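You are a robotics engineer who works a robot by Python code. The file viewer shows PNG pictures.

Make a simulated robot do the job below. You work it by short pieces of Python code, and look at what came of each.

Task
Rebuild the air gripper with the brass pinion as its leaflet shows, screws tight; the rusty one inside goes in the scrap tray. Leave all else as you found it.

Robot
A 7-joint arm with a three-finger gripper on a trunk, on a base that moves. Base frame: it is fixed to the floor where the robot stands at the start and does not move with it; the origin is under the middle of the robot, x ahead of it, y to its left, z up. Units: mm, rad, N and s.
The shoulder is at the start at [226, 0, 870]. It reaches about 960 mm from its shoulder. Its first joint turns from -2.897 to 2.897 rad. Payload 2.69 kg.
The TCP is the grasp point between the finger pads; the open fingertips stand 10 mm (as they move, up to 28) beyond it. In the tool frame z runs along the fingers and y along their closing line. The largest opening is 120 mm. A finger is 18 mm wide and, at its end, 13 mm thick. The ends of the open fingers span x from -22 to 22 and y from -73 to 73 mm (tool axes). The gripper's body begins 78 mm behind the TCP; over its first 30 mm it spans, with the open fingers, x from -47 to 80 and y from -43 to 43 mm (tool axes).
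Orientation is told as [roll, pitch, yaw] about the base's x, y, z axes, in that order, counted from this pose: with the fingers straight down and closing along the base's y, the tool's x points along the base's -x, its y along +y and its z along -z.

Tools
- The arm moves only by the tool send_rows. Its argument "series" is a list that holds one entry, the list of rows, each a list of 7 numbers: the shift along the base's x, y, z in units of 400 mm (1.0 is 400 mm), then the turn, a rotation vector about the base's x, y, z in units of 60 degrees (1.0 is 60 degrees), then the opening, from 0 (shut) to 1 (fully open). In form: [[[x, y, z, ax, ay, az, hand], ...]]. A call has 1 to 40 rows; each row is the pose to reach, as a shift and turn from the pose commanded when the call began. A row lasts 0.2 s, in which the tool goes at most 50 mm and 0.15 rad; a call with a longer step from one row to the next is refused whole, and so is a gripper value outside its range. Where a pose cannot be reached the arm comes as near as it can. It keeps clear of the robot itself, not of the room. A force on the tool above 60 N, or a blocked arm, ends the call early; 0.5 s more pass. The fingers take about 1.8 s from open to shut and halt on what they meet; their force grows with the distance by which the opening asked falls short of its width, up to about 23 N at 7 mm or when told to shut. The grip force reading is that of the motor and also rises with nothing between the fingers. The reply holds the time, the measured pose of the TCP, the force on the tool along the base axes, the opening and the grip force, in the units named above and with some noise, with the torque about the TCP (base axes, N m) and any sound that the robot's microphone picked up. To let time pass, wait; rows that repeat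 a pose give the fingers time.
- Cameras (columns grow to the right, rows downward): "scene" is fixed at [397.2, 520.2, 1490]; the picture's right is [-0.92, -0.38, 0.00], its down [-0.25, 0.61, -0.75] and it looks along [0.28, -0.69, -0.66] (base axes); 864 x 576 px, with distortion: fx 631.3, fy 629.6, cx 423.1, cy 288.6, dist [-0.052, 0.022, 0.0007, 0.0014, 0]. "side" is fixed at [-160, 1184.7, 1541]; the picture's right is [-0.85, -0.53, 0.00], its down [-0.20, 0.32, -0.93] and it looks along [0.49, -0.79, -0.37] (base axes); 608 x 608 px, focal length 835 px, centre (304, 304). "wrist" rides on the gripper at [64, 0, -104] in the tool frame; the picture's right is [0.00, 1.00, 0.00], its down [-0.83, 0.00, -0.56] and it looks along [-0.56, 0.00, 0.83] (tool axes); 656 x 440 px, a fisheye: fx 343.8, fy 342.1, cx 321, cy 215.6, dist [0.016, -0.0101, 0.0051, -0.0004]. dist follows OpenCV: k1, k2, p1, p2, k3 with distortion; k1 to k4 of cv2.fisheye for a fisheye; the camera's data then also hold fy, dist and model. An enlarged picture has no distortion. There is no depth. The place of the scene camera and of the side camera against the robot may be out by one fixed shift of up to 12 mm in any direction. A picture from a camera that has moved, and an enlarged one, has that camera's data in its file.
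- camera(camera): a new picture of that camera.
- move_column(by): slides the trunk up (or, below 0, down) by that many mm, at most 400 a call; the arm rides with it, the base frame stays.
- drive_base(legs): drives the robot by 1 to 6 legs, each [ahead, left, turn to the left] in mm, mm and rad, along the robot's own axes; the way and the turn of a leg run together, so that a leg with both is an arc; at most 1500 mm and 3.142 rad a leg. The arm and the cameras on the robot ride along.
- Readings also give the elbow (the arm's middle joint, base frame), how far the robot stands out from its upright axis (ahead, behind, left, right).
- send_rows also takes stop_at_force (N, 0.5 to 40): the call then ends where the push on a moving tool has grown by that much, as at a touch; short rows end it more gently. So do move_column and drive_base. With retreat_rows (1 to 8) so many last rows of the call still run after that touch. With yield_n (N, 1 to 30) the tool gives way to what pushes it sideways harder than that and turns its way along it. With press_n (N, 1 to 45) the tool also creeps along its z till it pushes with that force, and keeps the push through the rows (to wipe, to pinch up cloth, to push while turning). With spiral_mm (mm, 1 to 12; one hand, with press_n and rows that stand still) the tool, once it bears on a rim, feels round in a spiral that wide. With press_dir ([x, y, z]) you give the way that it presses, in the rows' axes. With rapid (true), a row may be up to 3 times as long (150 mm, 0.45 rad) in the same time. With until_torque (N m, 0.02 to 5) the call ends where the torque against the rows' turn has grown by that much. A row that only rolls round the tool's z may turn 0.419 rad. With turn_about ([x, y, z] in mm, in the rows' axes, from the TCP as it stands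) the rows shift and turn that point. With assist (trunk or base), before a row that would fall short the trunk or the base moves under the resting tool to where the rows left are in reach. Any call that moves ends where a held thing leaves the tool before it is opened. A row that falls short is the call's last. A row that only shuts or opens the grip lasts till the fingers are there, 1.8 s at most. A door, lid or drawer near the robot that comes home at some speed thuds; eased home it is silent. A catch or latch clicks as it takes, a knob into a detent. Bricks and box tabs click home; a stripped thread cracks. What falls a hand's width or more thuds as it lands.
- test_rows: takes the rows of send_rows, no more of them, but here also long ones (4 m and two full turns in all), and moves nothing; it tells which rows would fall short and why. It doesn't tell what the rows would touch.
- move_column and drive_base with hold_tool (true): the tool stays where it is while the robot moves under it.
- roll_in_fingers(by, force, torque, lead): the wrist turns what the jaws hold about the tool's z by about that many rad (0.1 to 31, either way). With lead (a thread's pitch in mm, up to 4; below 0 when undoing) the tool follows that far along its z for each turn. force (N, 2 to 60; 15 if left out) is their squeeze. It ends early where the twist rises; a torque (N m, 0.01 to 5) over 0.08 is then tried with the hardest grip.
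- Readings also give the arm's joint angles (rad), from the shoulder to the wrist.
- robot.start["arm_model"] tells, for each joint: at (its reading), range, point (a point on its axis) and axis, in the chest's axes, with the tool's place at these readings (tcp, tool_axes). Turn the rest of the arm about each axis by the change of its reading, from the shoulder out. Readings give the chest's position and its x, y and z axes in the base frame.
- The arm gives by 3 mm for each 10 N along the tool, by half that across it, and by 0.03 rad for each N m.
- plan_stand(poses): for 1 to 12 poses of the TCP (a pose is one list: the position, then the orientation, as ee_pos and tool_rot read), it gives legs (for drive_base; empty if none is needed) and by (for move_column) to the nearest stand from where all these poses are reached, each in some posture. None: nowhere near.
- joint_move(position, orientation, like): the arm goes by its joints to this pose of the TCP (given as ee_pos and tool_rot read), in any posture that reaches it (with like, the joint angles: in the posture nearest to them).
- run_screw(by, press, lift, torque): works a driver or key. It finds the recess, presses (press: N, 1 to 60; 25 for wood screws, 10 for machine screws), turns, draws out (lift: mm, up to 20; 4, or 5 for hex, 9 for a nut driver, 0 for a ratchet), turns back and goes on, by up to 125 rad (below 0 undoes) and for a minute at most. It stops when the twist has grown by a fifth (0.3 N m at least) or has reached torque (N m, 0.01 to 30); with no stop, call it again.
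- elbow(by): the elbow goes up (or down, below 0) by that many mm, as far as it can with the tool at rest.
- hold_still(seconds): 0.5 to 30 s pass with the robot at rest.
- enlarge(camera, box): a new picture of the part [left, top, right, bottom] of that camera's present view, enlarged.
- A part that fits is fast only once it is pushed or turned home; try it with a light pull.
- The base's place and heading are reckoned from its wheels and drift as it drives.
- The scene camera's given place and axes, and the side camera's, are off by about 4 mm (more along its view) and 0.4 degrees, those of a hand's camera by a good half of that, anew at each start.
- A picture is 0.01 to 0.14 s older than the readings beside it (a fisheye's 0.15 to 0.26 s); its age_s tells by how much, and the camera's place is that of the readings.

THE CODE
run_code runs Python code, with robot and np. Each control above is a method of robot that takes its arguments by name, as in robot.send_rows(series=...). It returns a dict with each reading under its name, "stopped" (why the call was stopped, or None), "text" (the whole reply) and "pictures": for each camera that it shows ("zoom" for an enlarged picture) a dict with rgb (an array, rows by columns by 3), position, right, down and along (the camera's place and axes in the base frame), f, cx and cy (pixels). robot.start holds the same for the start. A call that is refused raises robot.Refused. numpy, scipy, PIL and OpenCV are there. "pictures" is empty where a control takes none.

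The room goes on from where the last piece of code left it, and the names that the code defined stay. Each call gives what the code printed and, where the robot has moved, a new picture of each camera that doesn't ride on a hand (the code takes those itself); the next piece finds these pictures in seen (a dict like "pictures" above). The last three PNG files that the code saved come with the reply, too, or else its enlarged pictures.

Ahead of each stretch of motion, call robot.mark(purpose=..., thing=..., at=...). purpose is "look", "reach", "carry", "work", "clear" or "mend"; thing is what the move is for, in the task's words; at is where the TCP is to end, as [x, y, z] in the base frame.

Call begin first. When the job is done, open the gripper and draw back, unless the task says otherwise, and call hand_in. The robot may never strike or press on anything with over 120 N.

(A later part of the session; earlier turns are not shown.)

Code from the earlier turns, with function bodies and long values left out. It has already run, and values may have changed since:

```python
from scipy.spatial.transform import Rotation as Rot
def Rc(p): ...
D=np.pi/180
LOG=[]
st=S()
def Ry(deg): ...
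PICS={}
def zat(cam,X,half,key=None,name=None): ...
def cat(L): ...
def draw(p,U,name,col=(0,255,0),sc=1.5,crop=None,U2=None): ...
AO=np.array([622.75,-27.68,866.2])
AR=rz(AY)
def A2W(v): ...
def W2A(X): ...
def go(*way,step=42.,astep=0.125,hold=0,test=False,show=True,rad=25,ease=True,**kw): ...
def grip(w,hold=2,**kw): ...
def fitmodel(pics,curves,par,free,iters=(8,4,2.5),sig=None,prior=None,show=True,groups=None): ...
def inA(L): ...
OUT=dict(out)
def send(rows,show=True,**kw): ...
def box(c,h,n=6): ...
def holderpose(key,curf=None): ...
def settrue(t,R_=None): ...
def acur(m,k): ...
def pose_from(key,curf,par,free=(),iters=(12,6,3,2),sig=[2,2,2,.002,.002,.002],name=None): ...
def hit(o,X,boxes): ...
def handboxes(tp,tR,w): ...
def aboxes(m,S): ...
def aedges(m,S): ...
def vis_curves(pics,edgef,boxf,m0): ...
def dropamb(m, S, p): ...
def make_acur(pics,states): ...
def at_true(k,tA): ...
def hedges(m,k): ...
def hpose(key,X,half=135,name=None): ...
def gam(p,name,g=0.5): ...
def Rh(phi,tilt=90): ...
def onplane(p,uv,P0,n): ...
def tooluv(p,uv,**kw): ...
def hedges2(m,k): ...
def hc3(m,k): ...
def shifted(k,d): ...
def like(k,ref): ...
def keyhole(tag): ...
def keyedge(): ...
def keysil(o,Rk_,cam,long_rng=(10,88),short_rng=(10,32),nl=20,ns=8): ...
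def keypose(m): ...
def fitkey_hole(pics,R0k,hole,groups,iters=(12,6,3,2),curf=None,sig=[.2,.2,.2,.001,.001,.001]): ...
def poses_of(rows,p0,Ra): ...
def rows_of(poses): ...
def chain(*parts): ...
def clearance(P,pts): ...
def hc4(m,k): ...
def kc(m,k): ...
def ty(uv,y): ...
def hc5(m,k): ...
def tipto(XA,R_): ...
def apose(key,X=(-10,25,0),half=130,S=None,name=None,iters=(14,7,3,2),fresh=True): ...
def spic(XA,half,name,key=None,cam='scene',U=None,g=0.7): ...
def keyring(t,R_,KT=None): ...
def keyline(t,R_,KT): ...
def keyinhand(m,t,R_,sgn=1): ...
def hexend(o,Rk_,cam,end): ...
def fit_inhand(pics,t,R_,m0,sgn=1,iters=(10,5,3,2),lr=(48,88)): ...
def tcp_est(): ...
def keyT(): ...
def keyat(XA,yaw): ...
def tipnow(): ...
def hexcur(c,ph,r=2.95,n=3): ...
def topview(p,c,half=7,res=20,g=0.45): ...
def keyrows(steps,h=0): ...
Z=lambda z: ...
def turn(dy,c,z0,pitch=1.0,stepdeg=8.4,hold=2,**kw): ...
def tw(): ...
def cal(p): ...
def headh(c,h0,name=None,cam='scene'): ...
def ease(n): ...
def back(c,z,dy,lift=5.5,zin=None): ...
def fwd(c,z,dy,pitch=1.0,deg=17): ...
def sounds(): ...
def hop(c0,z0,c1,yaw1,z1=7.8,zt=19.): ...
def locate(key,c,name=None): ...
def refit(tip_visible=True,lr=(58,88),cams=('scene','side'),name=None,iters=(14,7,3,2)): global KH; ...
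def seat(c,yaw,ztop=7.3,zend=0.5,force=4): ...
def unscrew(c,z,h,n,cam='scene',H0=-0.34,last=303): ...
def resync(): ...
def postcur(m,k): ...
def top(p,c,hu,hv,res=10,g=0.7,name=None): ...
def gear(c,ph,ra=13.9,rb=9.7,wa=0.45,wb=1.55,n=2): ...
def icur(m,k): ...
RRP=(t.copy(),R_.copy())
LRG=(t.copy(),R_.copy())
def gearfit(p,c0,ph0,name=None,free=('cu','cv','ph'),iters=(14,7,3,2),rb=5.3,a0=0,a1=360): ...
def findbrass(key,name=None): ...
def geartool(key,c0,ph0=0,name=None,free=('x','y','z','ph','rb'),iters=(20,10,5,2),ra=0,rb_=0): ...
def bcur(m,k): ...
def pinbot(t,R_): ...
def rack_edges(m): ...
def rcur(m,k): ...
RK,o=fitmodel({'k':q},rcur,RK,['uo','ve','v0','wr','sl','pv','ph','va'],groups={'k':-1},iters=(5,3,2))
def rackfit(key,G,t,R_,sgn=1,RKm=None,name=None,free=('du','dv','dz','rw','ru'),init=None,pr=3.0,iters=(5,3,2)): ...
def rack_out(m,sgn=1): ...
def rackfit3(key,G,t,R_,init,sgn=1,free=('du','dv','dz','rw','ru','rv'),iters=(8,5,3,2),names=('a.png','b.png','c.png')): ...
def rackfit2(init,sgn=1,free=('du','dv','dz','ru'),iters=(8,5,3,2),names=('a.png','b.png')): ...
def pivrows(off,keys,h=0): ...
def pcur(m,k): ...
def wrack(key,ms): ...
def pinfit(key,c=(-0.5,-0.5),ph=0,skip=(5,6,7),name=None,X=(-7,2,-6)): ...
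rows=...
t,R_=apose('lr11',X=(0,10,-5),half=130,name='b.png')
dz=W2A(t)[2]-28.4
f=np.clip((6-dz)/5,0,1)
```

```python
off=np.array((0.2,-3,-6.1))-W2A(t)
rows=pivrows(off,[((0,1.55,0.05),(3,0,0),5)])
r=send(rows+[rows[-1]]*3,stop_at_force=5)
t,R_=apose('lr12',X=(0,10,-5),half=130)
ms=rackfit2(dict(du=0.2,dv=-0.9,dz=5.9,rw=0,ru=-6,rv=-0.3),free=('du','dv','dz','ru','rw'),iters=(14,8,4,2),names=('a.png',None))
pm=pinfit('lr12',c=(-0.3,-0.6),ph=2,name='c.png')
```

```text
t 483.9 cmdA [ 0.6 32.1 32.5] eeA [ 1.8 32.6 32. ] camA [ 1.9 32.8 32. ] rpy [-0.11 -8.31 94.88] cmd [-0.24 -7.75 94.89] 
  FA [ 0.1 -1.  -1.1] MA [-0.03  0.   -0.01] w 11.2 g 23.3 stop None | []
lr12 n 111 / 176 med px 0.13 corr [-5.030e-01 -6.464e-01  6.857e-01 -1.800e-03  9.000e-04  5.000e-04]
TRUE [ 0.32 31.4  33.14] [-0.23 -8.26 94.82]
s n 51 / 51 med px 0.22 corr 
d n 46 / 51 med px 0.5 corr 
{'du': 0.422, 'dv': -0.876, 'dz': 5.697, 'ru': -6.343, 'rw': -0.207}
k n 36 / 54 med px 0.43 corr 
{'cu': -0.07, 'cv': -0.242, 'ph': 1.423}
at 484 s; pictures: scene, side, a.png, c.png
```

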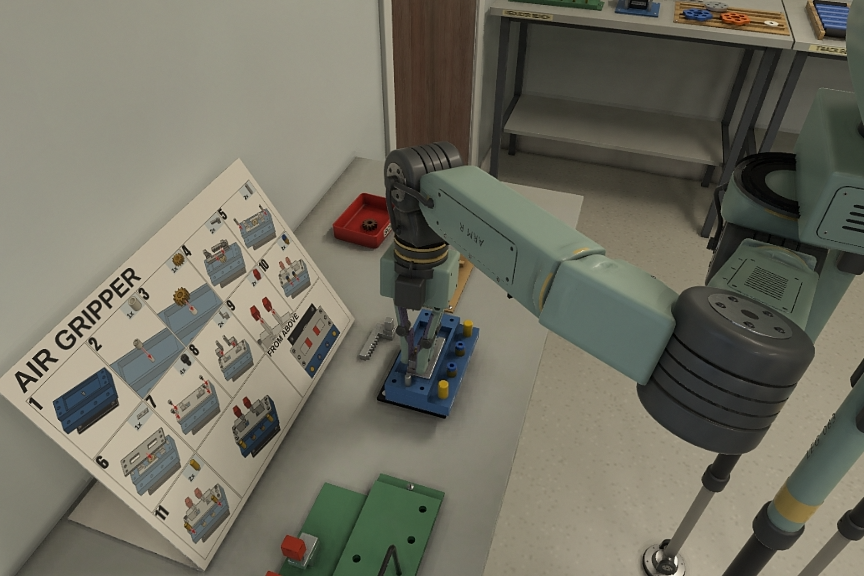

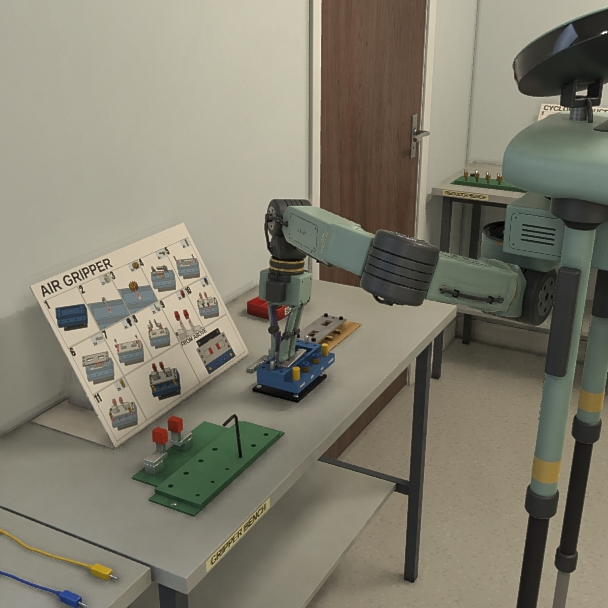

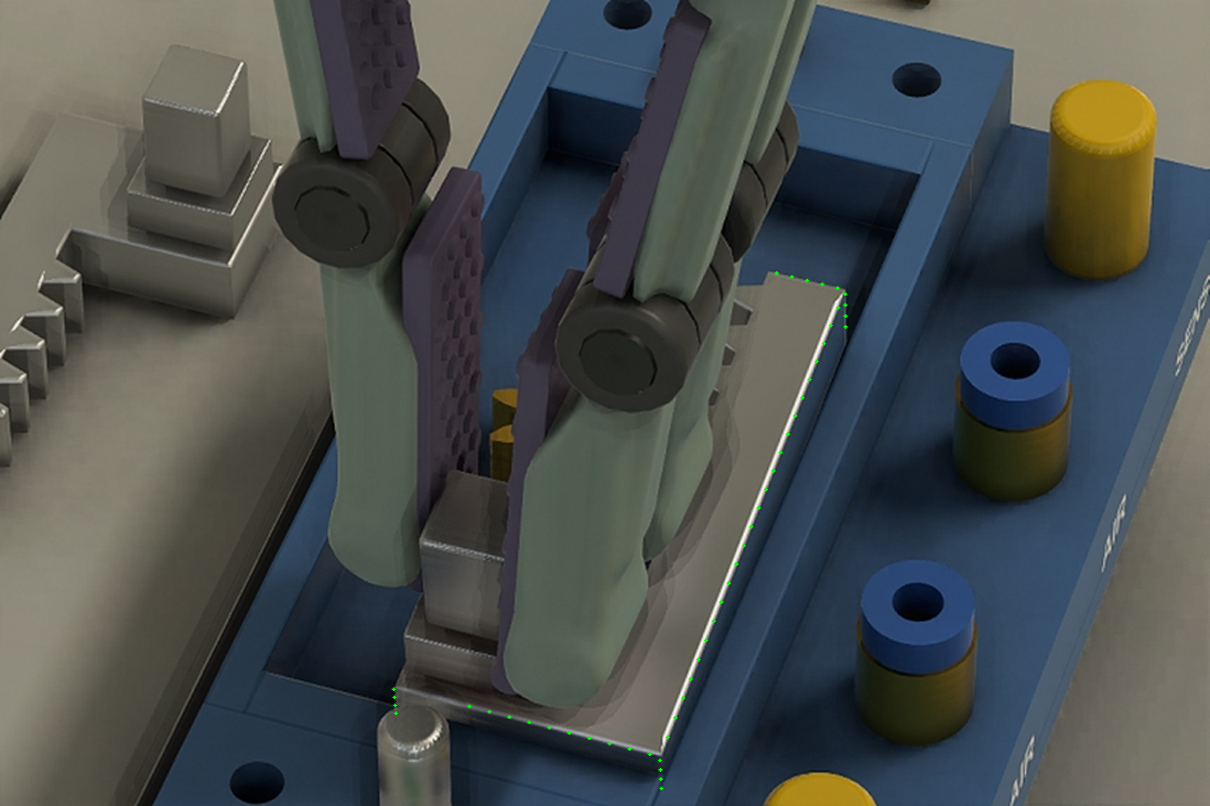

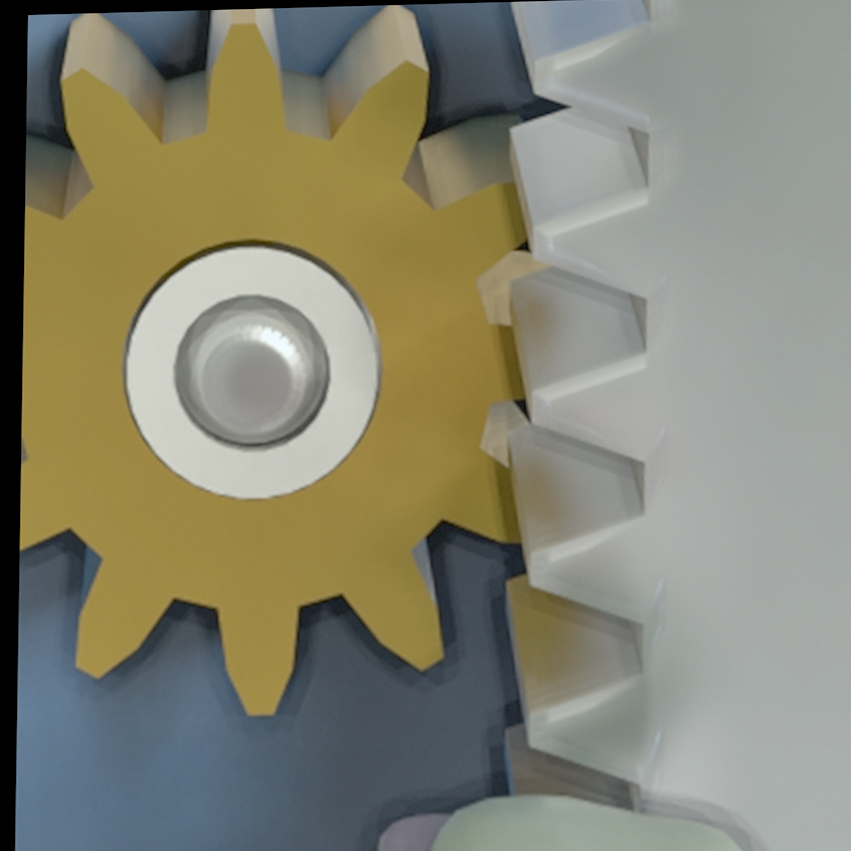

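```python
off=np.array((0.42,39.1,-10.6))-W2A(t)
rows=pivrows(off,[((-0.1,0.15,-0.5),(1.8,0,0.1),3),((-0.15,0.45,-3.5),(5.4,0,0.15),5),((-0.15,0.45,-7.5),(5.4,0,0.15),5)])
r=send(rows+[rows[-1]],stop_at_force=3)
t,R_=apose('lr13',X=(0,10,-5),half=130,name='b.png')
ms=rackfit2(dict(du=0.3,dv=-0.5,dz=0.3,rw=0,ru=-1,rv=-0.3),free=('du','dv','dz','ru','rw'),iters=(14,8,4,2),names=('a.png',None))
pm=pinfit('lr13',c=(-0.1,-0.2),ph=1,name='c.png')
```

```text
t 486.1 cmdA [ 1.3 29.8 30.7] eeA [ 1.6 29.2 31.5] camA [ 1.  30.5 30. ] rpy [ -0.4  -12.66  95.05] cmd [ -0.4  -12.66  95.05] 
  FA [ 0.  -1.3 -1.2] MA [-0.05  0.01 -0.01] w 11.2 g 23.1 stop stopped in row 8: the force on the tool changed by as much as was asked; the commanded pose now lies on the row's line, as far along as the tool got | ["stopped in row 8: the force on the tool changed by as much as was asked; the commanded pose now lies on the row's line, as far along as the tool got"]
lr13 n 109 / 176 med px 0.14 corr [-1.4780e+00 -1.4683e+00  6.3430e-01 -8.0000e-04  2.0000e-04  2.3000e-03]
TRUE [ 0.04 28.51 31.4 ] [ -0.42 -12.69  94.85]
s n 41 / 51 med px 0.42 corr 
d n 38 / 51 med px 1.06 corr 
{'du': -0.475, 'dv': 5.636, 'dz': 6.766, 'ru': 1.685, 'rw': 0.957}
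k n 36 / 54 med px 0.47 corr 
{'cu': 0.035, 'cv': -0.16, 'ph': 1.001}
at 486 s; pictures: scene, side, b.png, a.png, c.png
```

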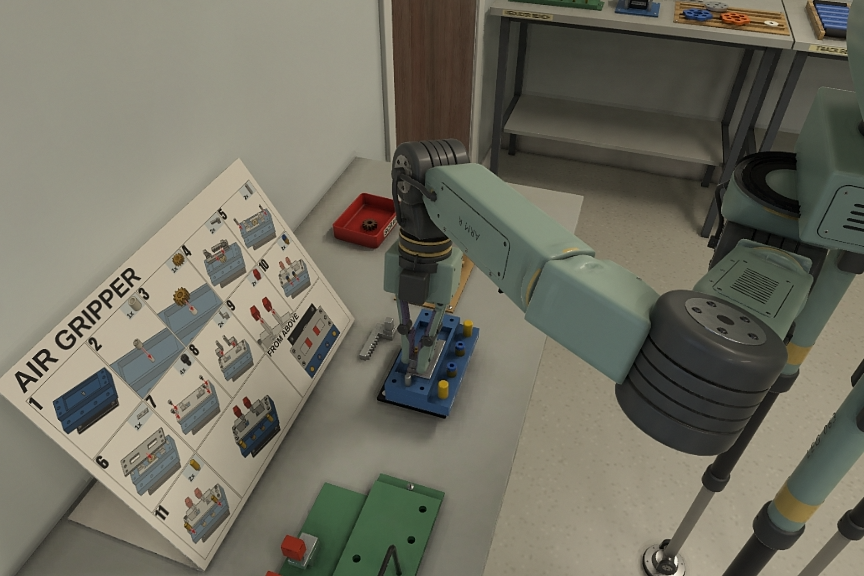

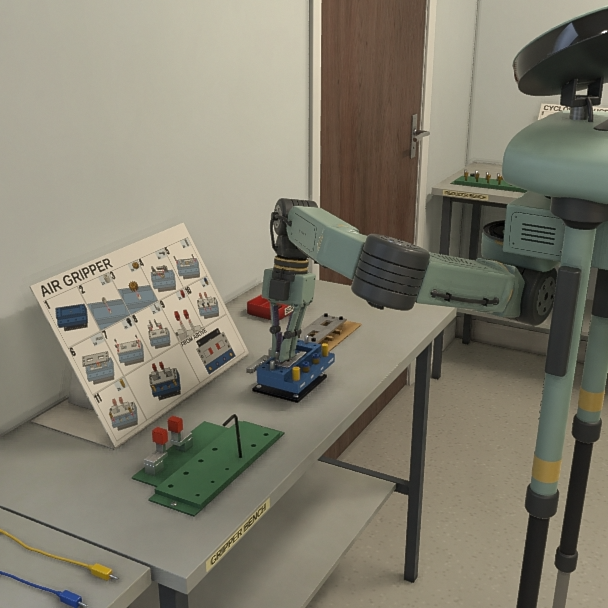

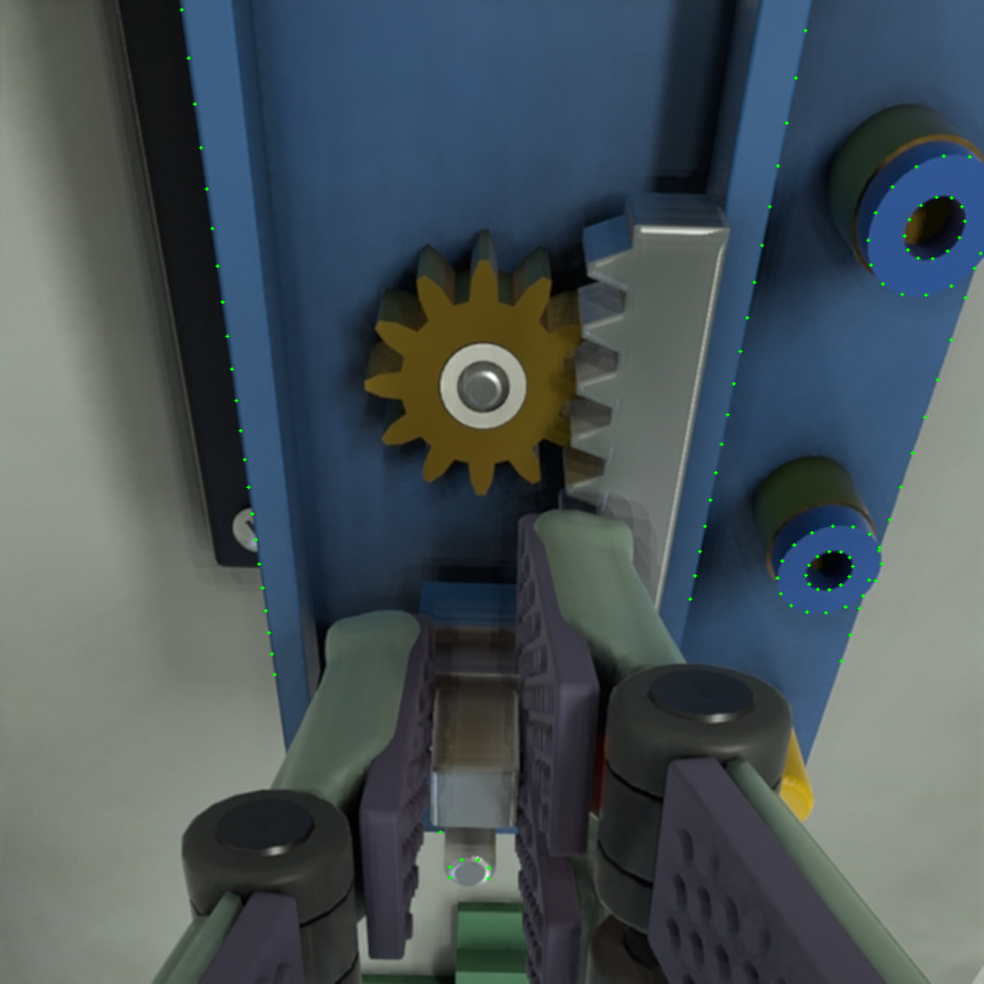

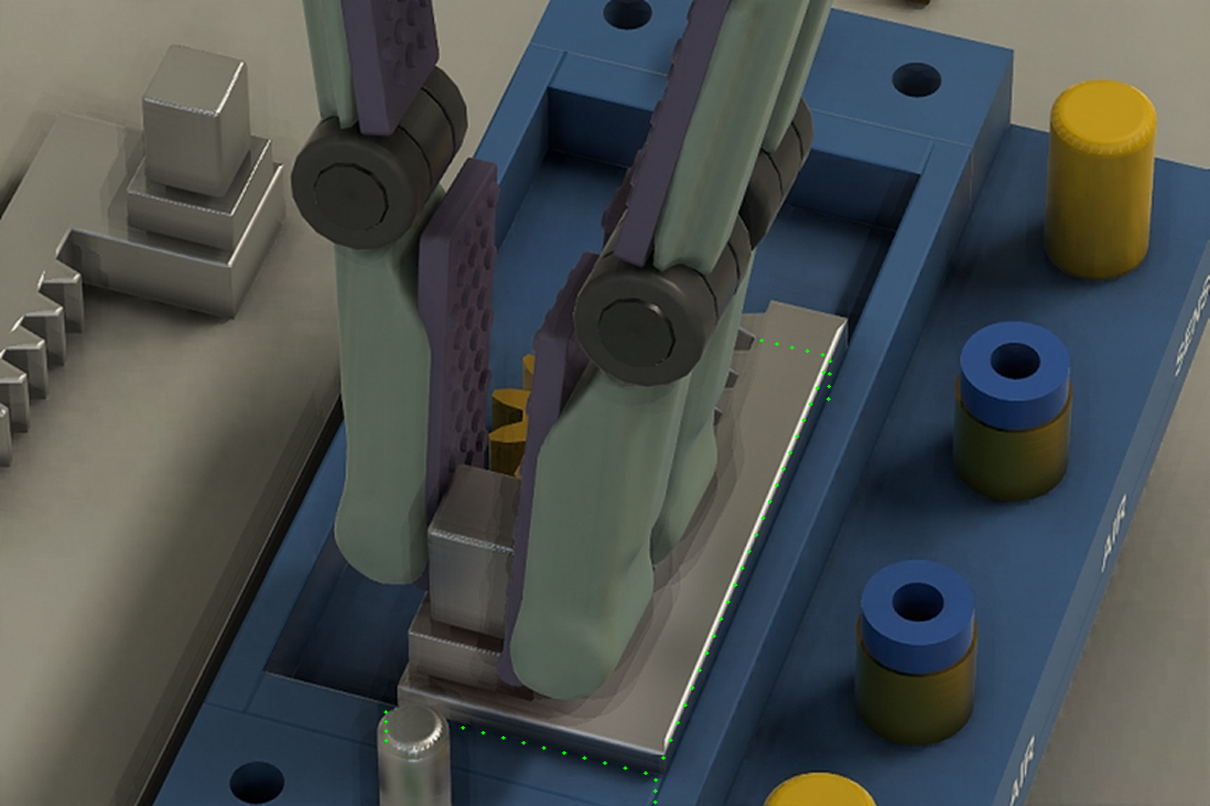

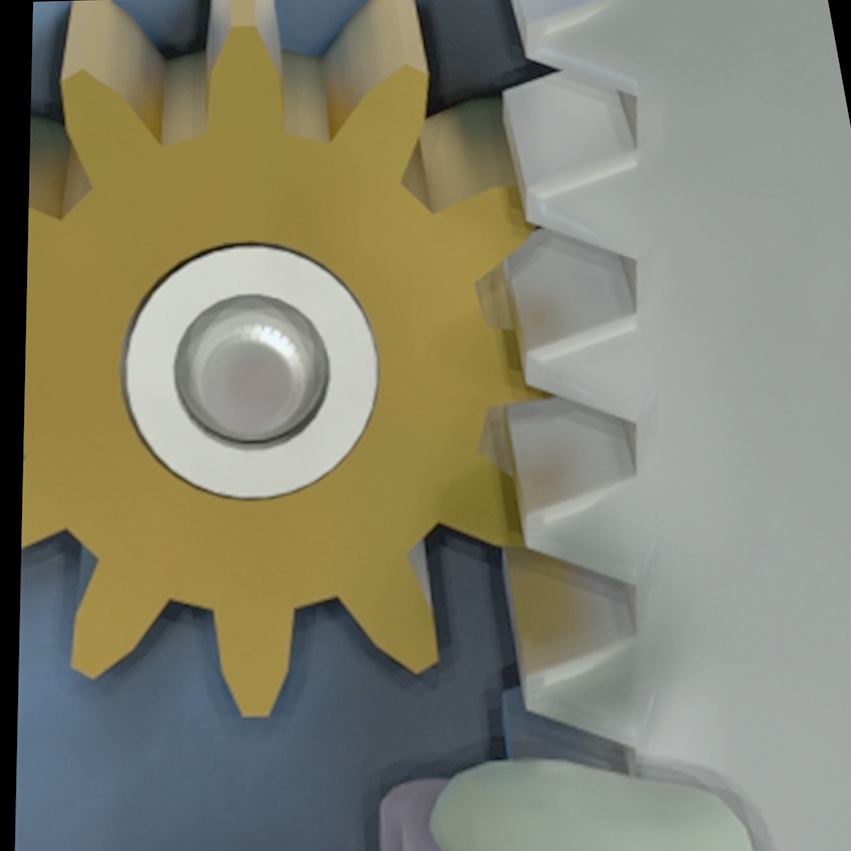

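```python
ms=rackfit2(dict(du=0.2,dv=-0.5,dz=4.5,rw=-0.1,ru=-1.9,rv=-0.3),free=('du','dv','dz','ru','rw'),iters=(10,6,3,2),names=('a.png','b.png'))
```

```text
s n 50 / 51 med px 0.29 corr 
d n 46 / 51 med px 0.45 corr 
{'du': 0.244, 'dv': -0.458, 'dz': 4.736, 'ru': -1.948, 'rw': -0.265}
at 486 s; pictures: a.png, b.png
```

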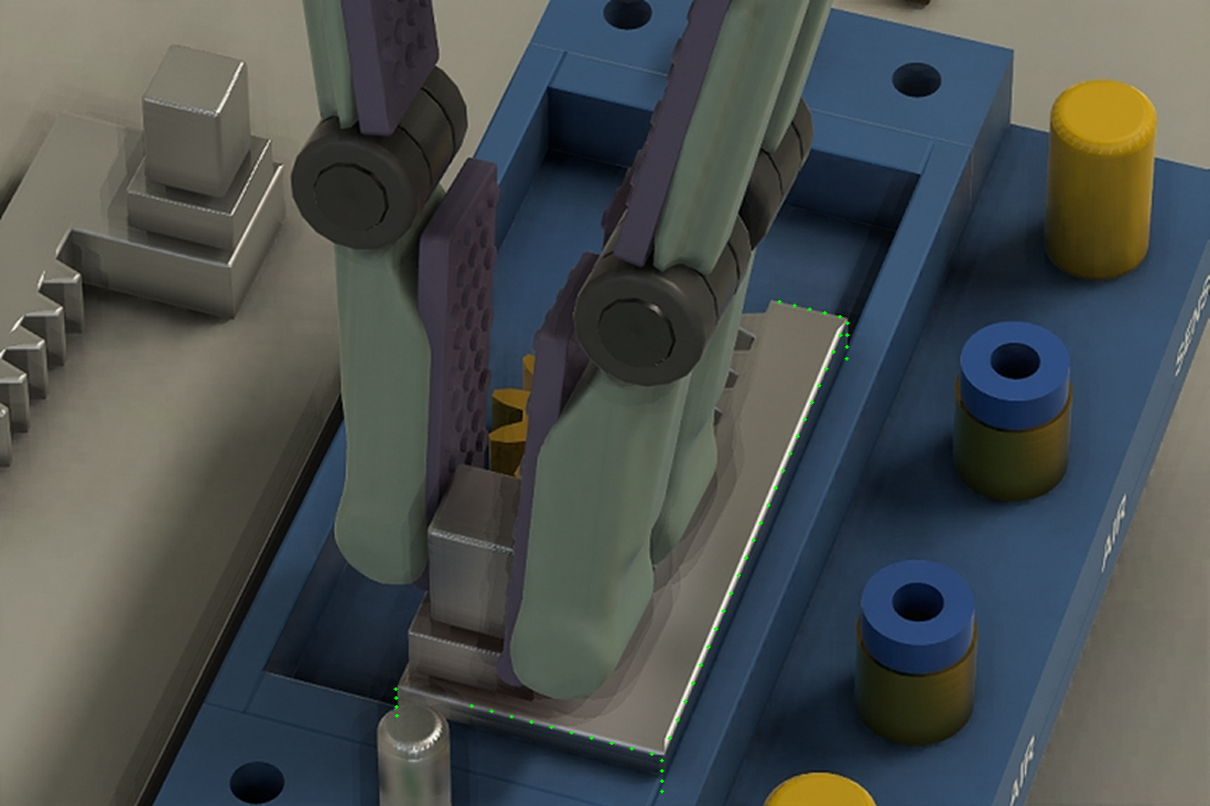

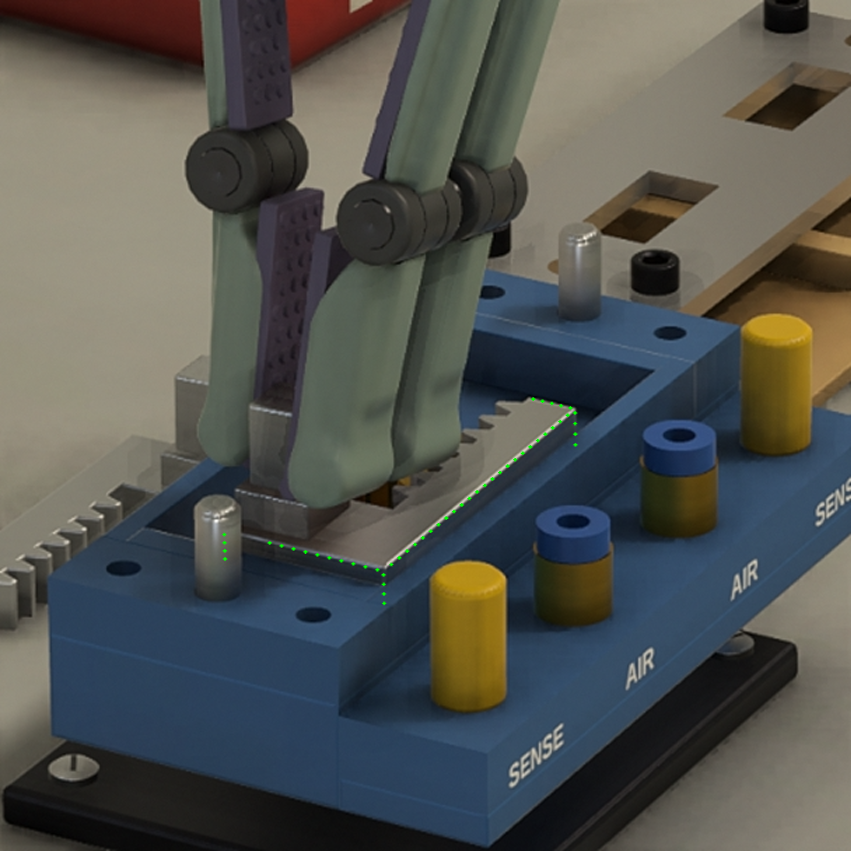

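```python
robot.mark(purpose='carry',thing='left rack',at=[float(x) for x in t+(0,0,-4.7)])
off=np.array((0.24,39.5,-11.6))-W2A(t)
rows=pivrows(off,[((0.05,-0.2,-2.4),(1.4,0,0.1),3),((0.05,-0.2,-7.5),(1.4,0,0.1),5)])
r=send(rows+[rows[-1]],stop_at_force=5)
t,R_=apose('lr14',X=(0,10,-5),half=130,name='b.png')
ms=rackfit2(dict(du=0.25,dv=-0.6,dz=0.2,rw=-0.1,ru=-0.5,rv=-0.3),free=('du','dv','dz','ru','rw'),iters=(10,6,3,2),names=('a.png',None))
pm=pinfit('lr14',c=(0,-0.2),ph=1,name='c.png')
```

```text
t 488.2 cmdA [ 2.1 28.2 26.2] eeA [ 1.7 28.9 26.6] camA [ 2.4 27.5 25.9] rpy [ -0.23 -14.38  94.94] cmd [ -0.23 -14.38  94.94] 
  FA [-1.2 -0.2  0.9] MA [ 0.01 -0.02  0.03] w 11.2 g 23.2 stop stopped in row 8: the force on the tool changed by as much as was asked; the commanded pose now lies on the row's line, as far along as the tool got | ["stopped in row 8: the force on the tool changed by as much as was asked; the commanded pose now lies on the row's line, as far along as the tool got"]
lr14 n 98 / 166 med px 0.1 corr [-1.7105e+00 -8.7520e-01  2.5330e-01 -1.0000e-04  3.0000e-04  1.8000e-03]
TRUE [ 0.39 27.49 26.53] [ -0.18 -14.41  94.81]
s n 44 / 51 med px 0.12 corr 
d n 45 / 51 med px 0.15 corr 
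{'du': 0.127, 'dv': 0.272, 'dz': 1.45, 'ru': 0.232, 'rw': 0.095}
k n 31 / 54 med px 0.38 corr 
{'cu': 0.068, 'cv': -0.127, 'ph': 0.842}
at 488 s; pictures: scene, side, b.png, a.png, c.png
```

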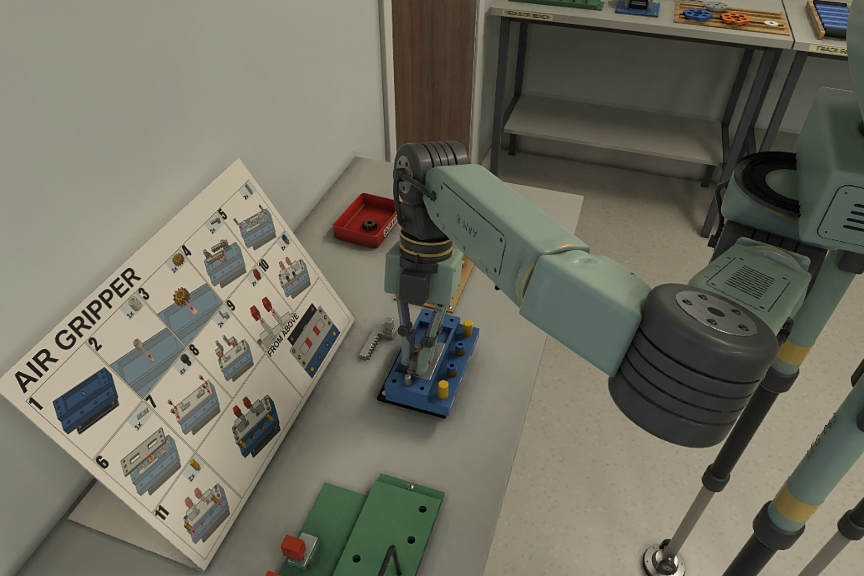

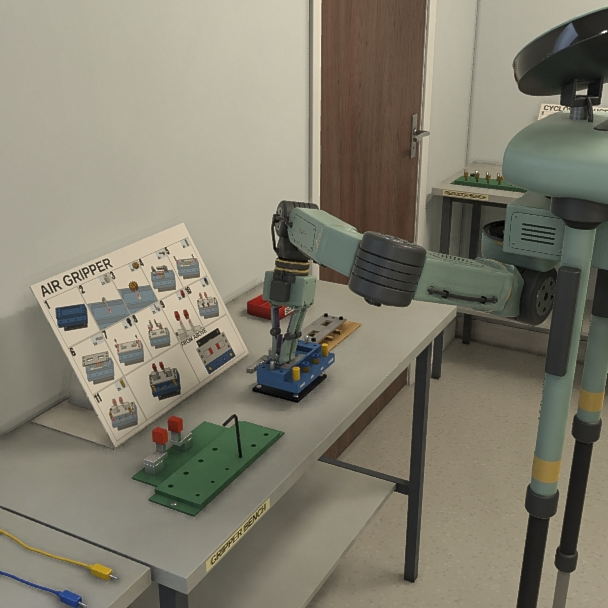

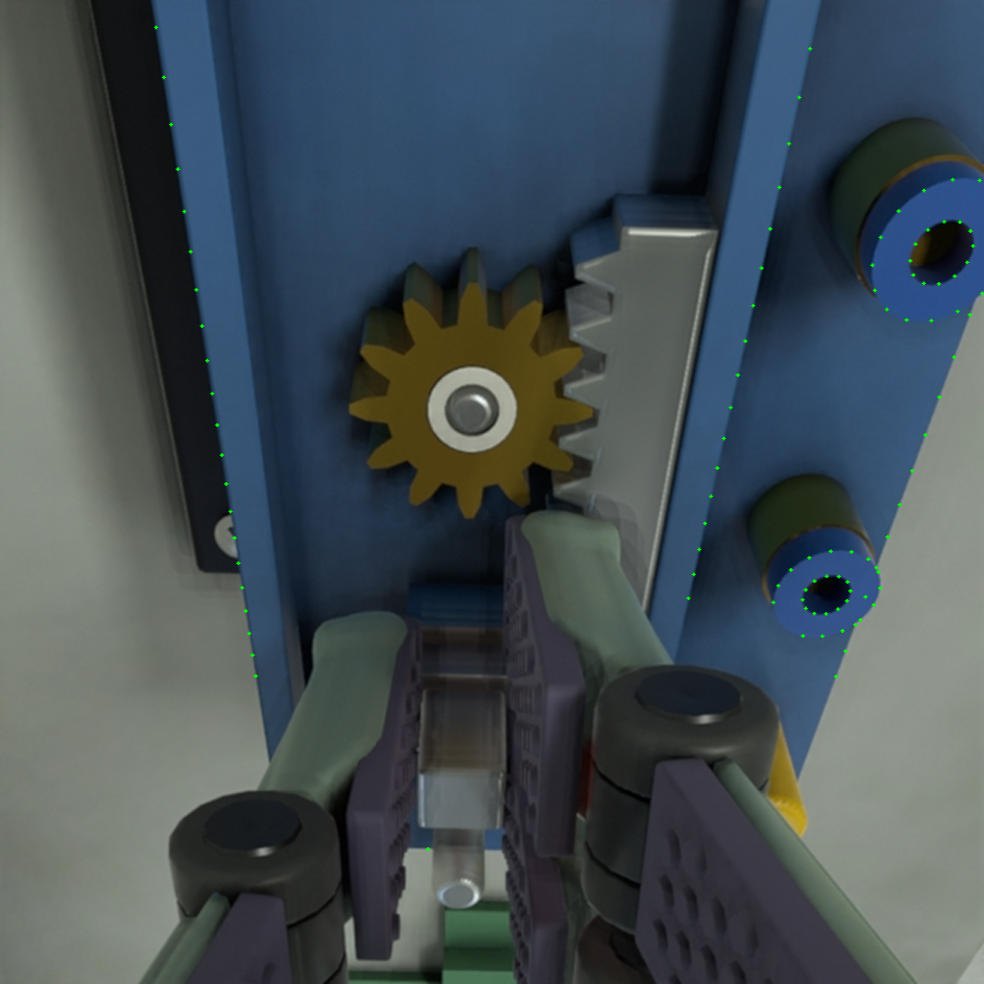

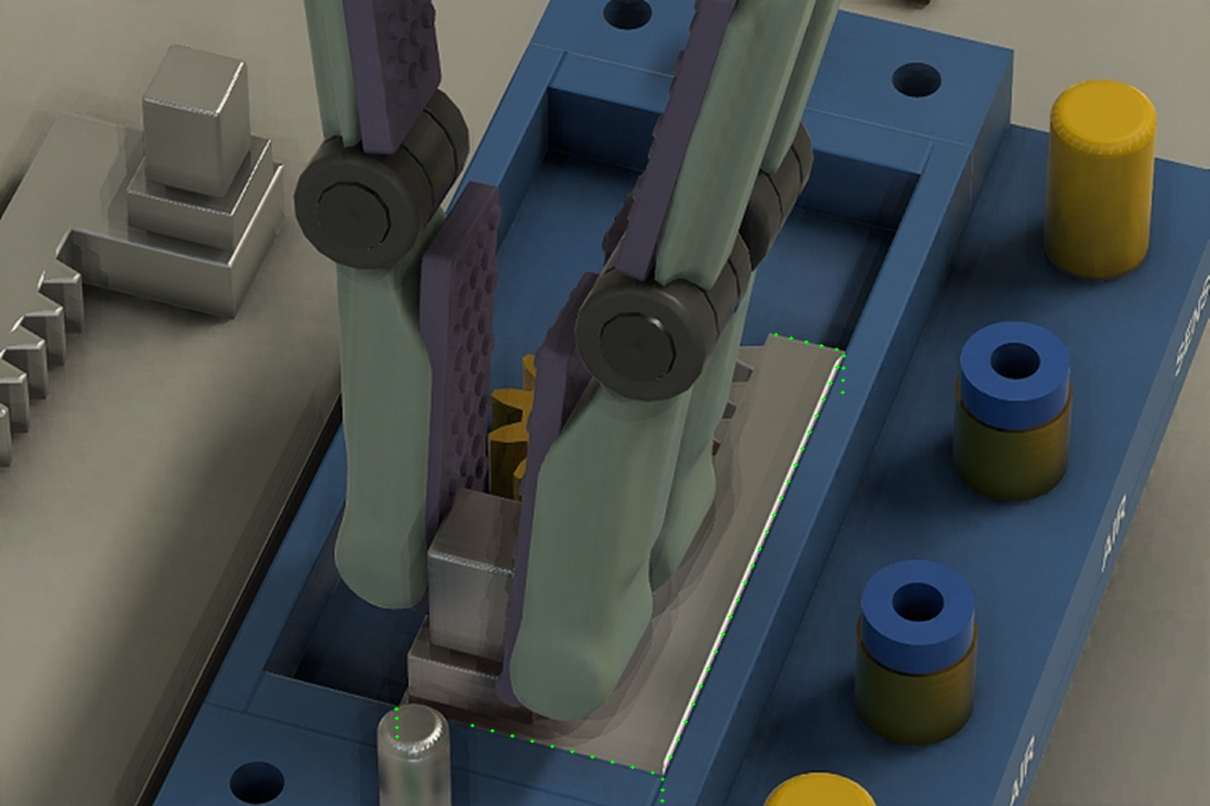

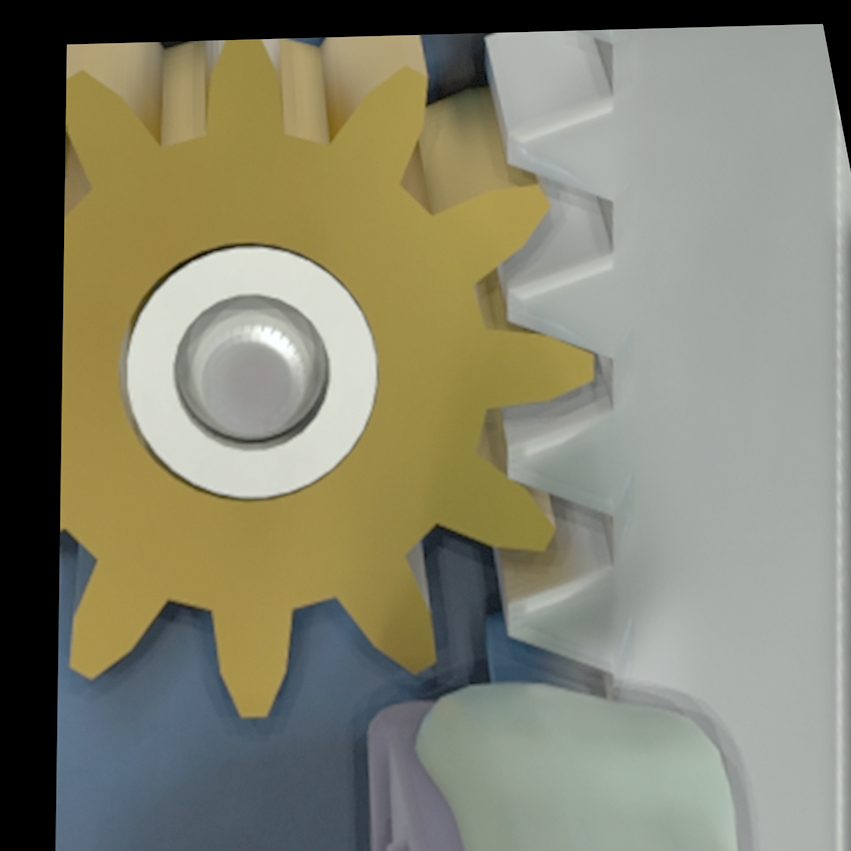

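```python
def rackabs(key,par,sgn=1,RKm=None,name=None,free=('du','dv','dz','rw','ru'),iters=(5,3,2)):
    RKm=RKm or RK; X0,T0=rack_edges(RKm); S=np.diag([sgn,sgn,1.]); X0=X0@S; T0=T0@S; piv=np.array((0,40.*sgn,-16.3))
    def cur(m,k):
        Q=Rot.from_rotvec(np.array([m['ru'],m['rv'],m['rw']])*D).as_matrix()
        return ((X0-piv)@Q.T+piv+[m['du'],m['dv'],m['dz']])@AR.T+AO,T0@Q.T@AR.T
    q=dict(OUT[key]); q.pop('w',None); P=dict(du=0,dv=0,dz=0,ru=0,rv=0,rw=0); P.update(par)
    m,o=fitmodel({'k':q},cur,P,list(free),groups={'k':-1},iters=iters)
    if name: draw(o['k'],o['k']['U'],name,sc=2.5,crop=(200,100,520,580))
    return m
m=rackabs('lr14',{},name='a.png')
spic((-15,20,-5),28,'b.png',cam='side')
```

```text
k n 66 / 66 med px 0.26 corr 
{'du': -0.067, 'dv': 0.709, 'dz': -0.139, 'rw': 0.017, 'ru': 0.909}
at 488 s; pictures: a.png, b.png
```

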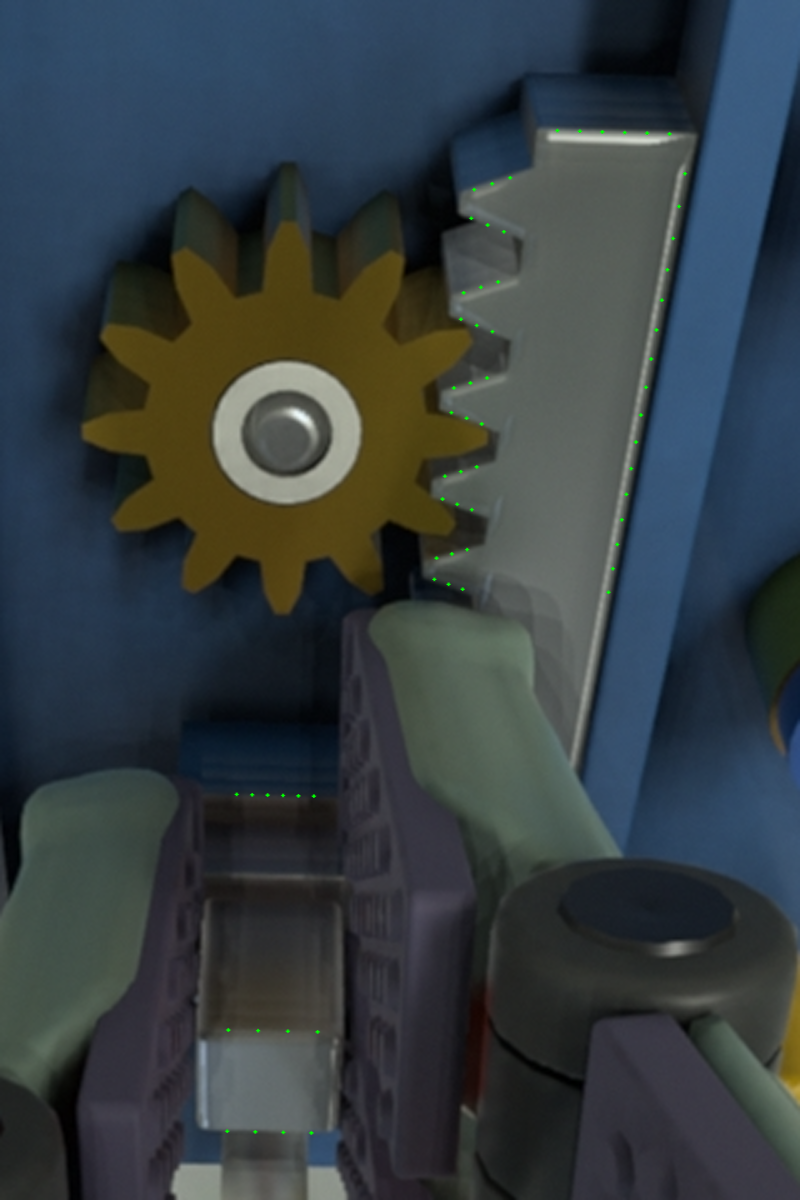

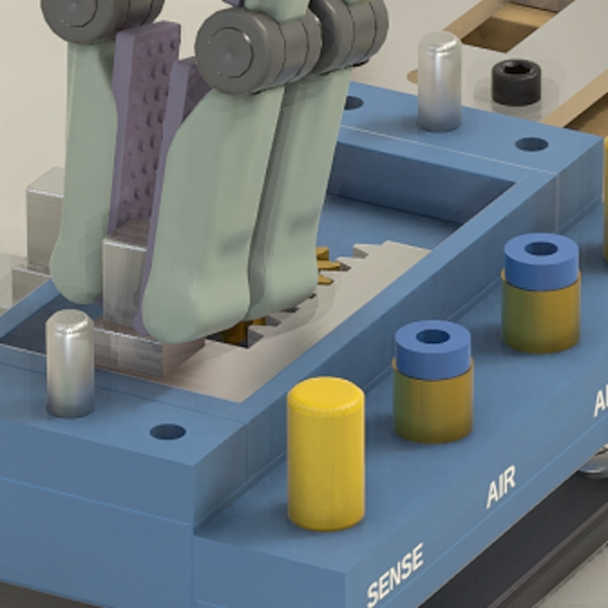

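```python
settrue(t,R_)
robot.mark(purpose='clear',thing='left rack',at=[float(x) for x in A2W((0,25,58))])
grip(18,hold=0)
Rr=W2A(RRP[0]); c=W2A(st.cp); R0=st.cR
robot.mark(purpose='reach',thing='right rack',at=[float(x) for x in RRP[0]])
go((A2W(c+(0,-3,22)),R0,24),(A2W((4,18,63)),Ry(108),26),(A2W((40,-20,68)),Ry(180),26),(A2W((74,-55,56)),Ry(255),26),(A2W(Rr+(0,0,48)),Ry(273.7),26),(A2W(Rr+(0,0,22)),Ry(273.7),26),step=26,astep=0.145,rad=10,hold=3)
t,R_=apose('rr2',X=(35,-30,-25),half=200,name='a.png')
spic((30,-10,-20),70,'b.png')
```

```text
t 488.7 cmdA [ 0.4 27.5 26.5] eeA [ 1.7 28.9 26.7] camA [ 2.4 27.5 26. ] rpy [ -0.23 -14.38  94.94] cmd [ -0.18 -14.41  94.81] 
  FA [-0.   0.2  0.6] MA [-0.05  0.01  0.  ] w 17.6 g 0.0 stop None | []
t 494.9 cmdA [ 78.3 -58.1   2.1] eeA [ 59.9 -39.7  59.9] camA [69.2 72.5 60.3] rpy [ -0.52 -14.38 -40.51] cmd [ 14.93 -12.93 -89.83] 
  FA [ 0.3  0.7 -0.2] MA [-0.01  0.01  0.  ] w 25.6 g 0.1 stop None | ["out of reach, approached as far as the arm can: row 30 (row 30: the arm would meet the robot's body; short by 6.0 mm and 0.14 rad)"]
rr2 n 0 / 171 med px nan corr [0. 0. 0. 0. 0. 0.]
TRUE [  70.1  -169.77    1.69] [  14.77  -13.09 -138.97]
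at 495 s; pictures: scene, side, a.png, b.png
```

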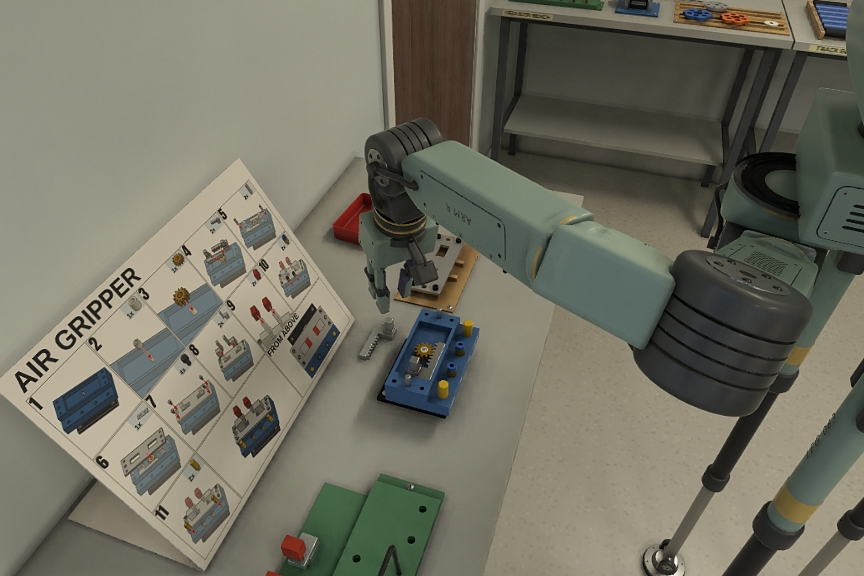

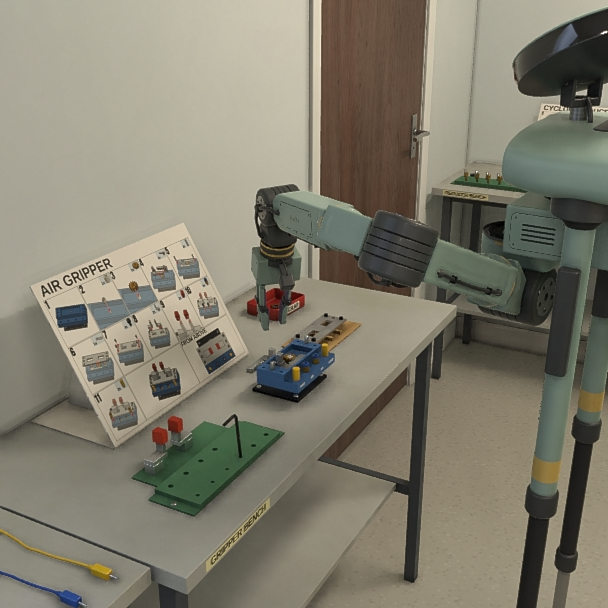

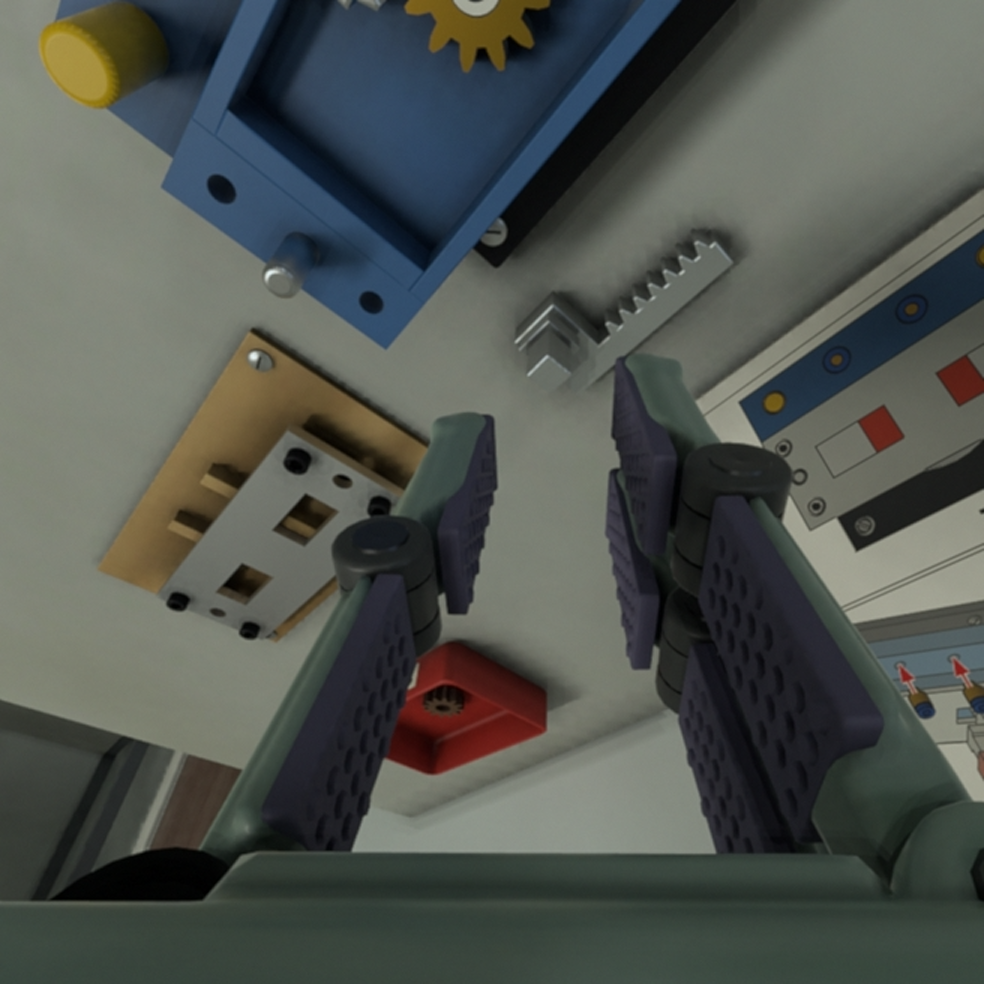

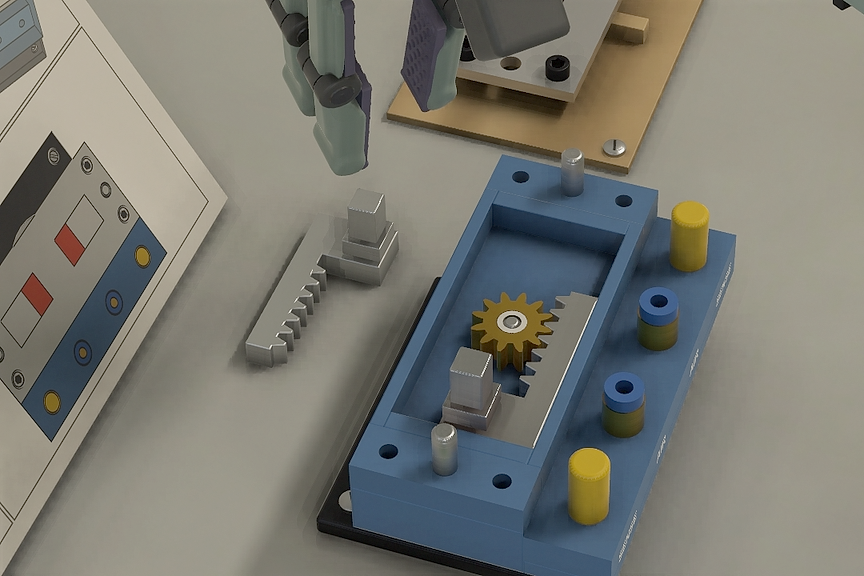

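```python
import types,dis
used={}
def names(code):
    s=set(i.argval for i in dis.get_instructions(code) if i.opname=='LOAD_GLOBAL')
    for c_ in code.co_consts:
        if isinstance(c_,types.CodeType): s|=names(c_)
    return s
for n_,f_ in list(globals().items()):
    if isinstance(f_,types.FunctionType) and f_.__globals__ is globals():
        for g_ in names(f_.__code__):
            if g_ in globals() and not isinstance(globals()[g_],(types.FunctionType,types.ModuleType,type)): used.setdefault(g_,[]).append(n_)
for k_,v_ in sorted(used.items()): print(k_,type(globals()[k_]).__name__,v_[:6])
print(LOG[-1]['text'])
```

```text
AD dict ['make_acur', 'apose']
AO ndarray ['A2W', 'W2A', 'inA', 'aboxes', 'dropamb', 'topview']
AR ndarray ['A2W', 'W2A', 'rep', 'inA', 'rel', 'aboxes']
AX ndarray ['fk']
CAM_N ndarray ['tcp_est']
CAM_T ndarray ['campose', 'start', 'toolpose', 'cmdpic', 'vis_curves', 'at_true']
D float ['Rh', 'upd', 'Ry', 'circ', 'rep', 'holderpose']
DD ndarray ['fx']
GR dict ['res']
HOLE ndarray ['keyhole']
KH dict ['keyT', 'refit']
KL float ['fitkey_hole', 'hexend', 'fit_inhand', 'keyT']
KS float ['hexend']
KSGN int ['keyT', 'refit']
KT ndarray ['keyhole']
KT2 ndarray ['tipto', 'keyring']
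LOG list ['upd']
OBS dict ['res']
OUT dict ['holderpose', 'pose_from', 'hpose', 'apose', 'rackfit', 'rackfit3']
PICS dict ['wpic', 'wzoom', 'zat', 'res', 'start', 'cmdpic']
PT ndarray ['fk']
R0 ndarray ['Rt', 'rpy_of']
RCT0 ndarray ['toolpose', 'tooluv', 'refit']
RK dict ['rackfit', 'rackfit3', 'rackabs']
RNG ndarray ['ik']
R_ ndarray ['ty']
SCN dict ['cal']
SID dict ['cal']
STATE dict ['apose']
T_ ndarray ['ty']
am dict ['fk']
hd dict ['holderpose', 'hpose', 'keyhole']
keys list ['res']
pics dict ['kc']
q0 ndarray ['fk']
robot Robot ['zoom', 'go', 'wpic', 'zat', 'tcp_est', 'grip']
sd dict ['ty']
st S ['upd', 'mkrows', 'go', 'wpic', 'wzoom', 'zat']
time_s: 494.9
ee_pos: [685.0, -63.5, 926.1]
tool_rot: [-0.009, -0.251, -0.707]
force: [0.3, 0.7, -0.2]
moment: [-0.01, 0.01, 0.0]
gripper_width: 25.6
grip_force: 0.1
joint angles: [-1.436, 1.988, 1.475, 2.023, 1.115, 1.227, -3.012]
elbow: [327.4, 146.3, 1173.9]
out of reach, approached as far as the arm can: row 30 (row 30: the arm would meet the robot's body; short by 6.0 mm and 0.14 rad)
joints allow a turn about the tool's z of: [6.109, 0.0]
trunk travel left (down, up): [-604.0, 9.0]
robot x, y, heading: [19.9, -171.8, -0.004]
stands out: [703.0, 306.0, 398.0, 306.0]
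chest position: [145.9, -171.9, 1026.2]
chest axes: [[1.0, -0.003, 0.0001], [0.003, 1.0, 0.0003], [-0.0001, -0.0003, 1.0]]
at 495 s; pictures: none, as the robot has not moved
```

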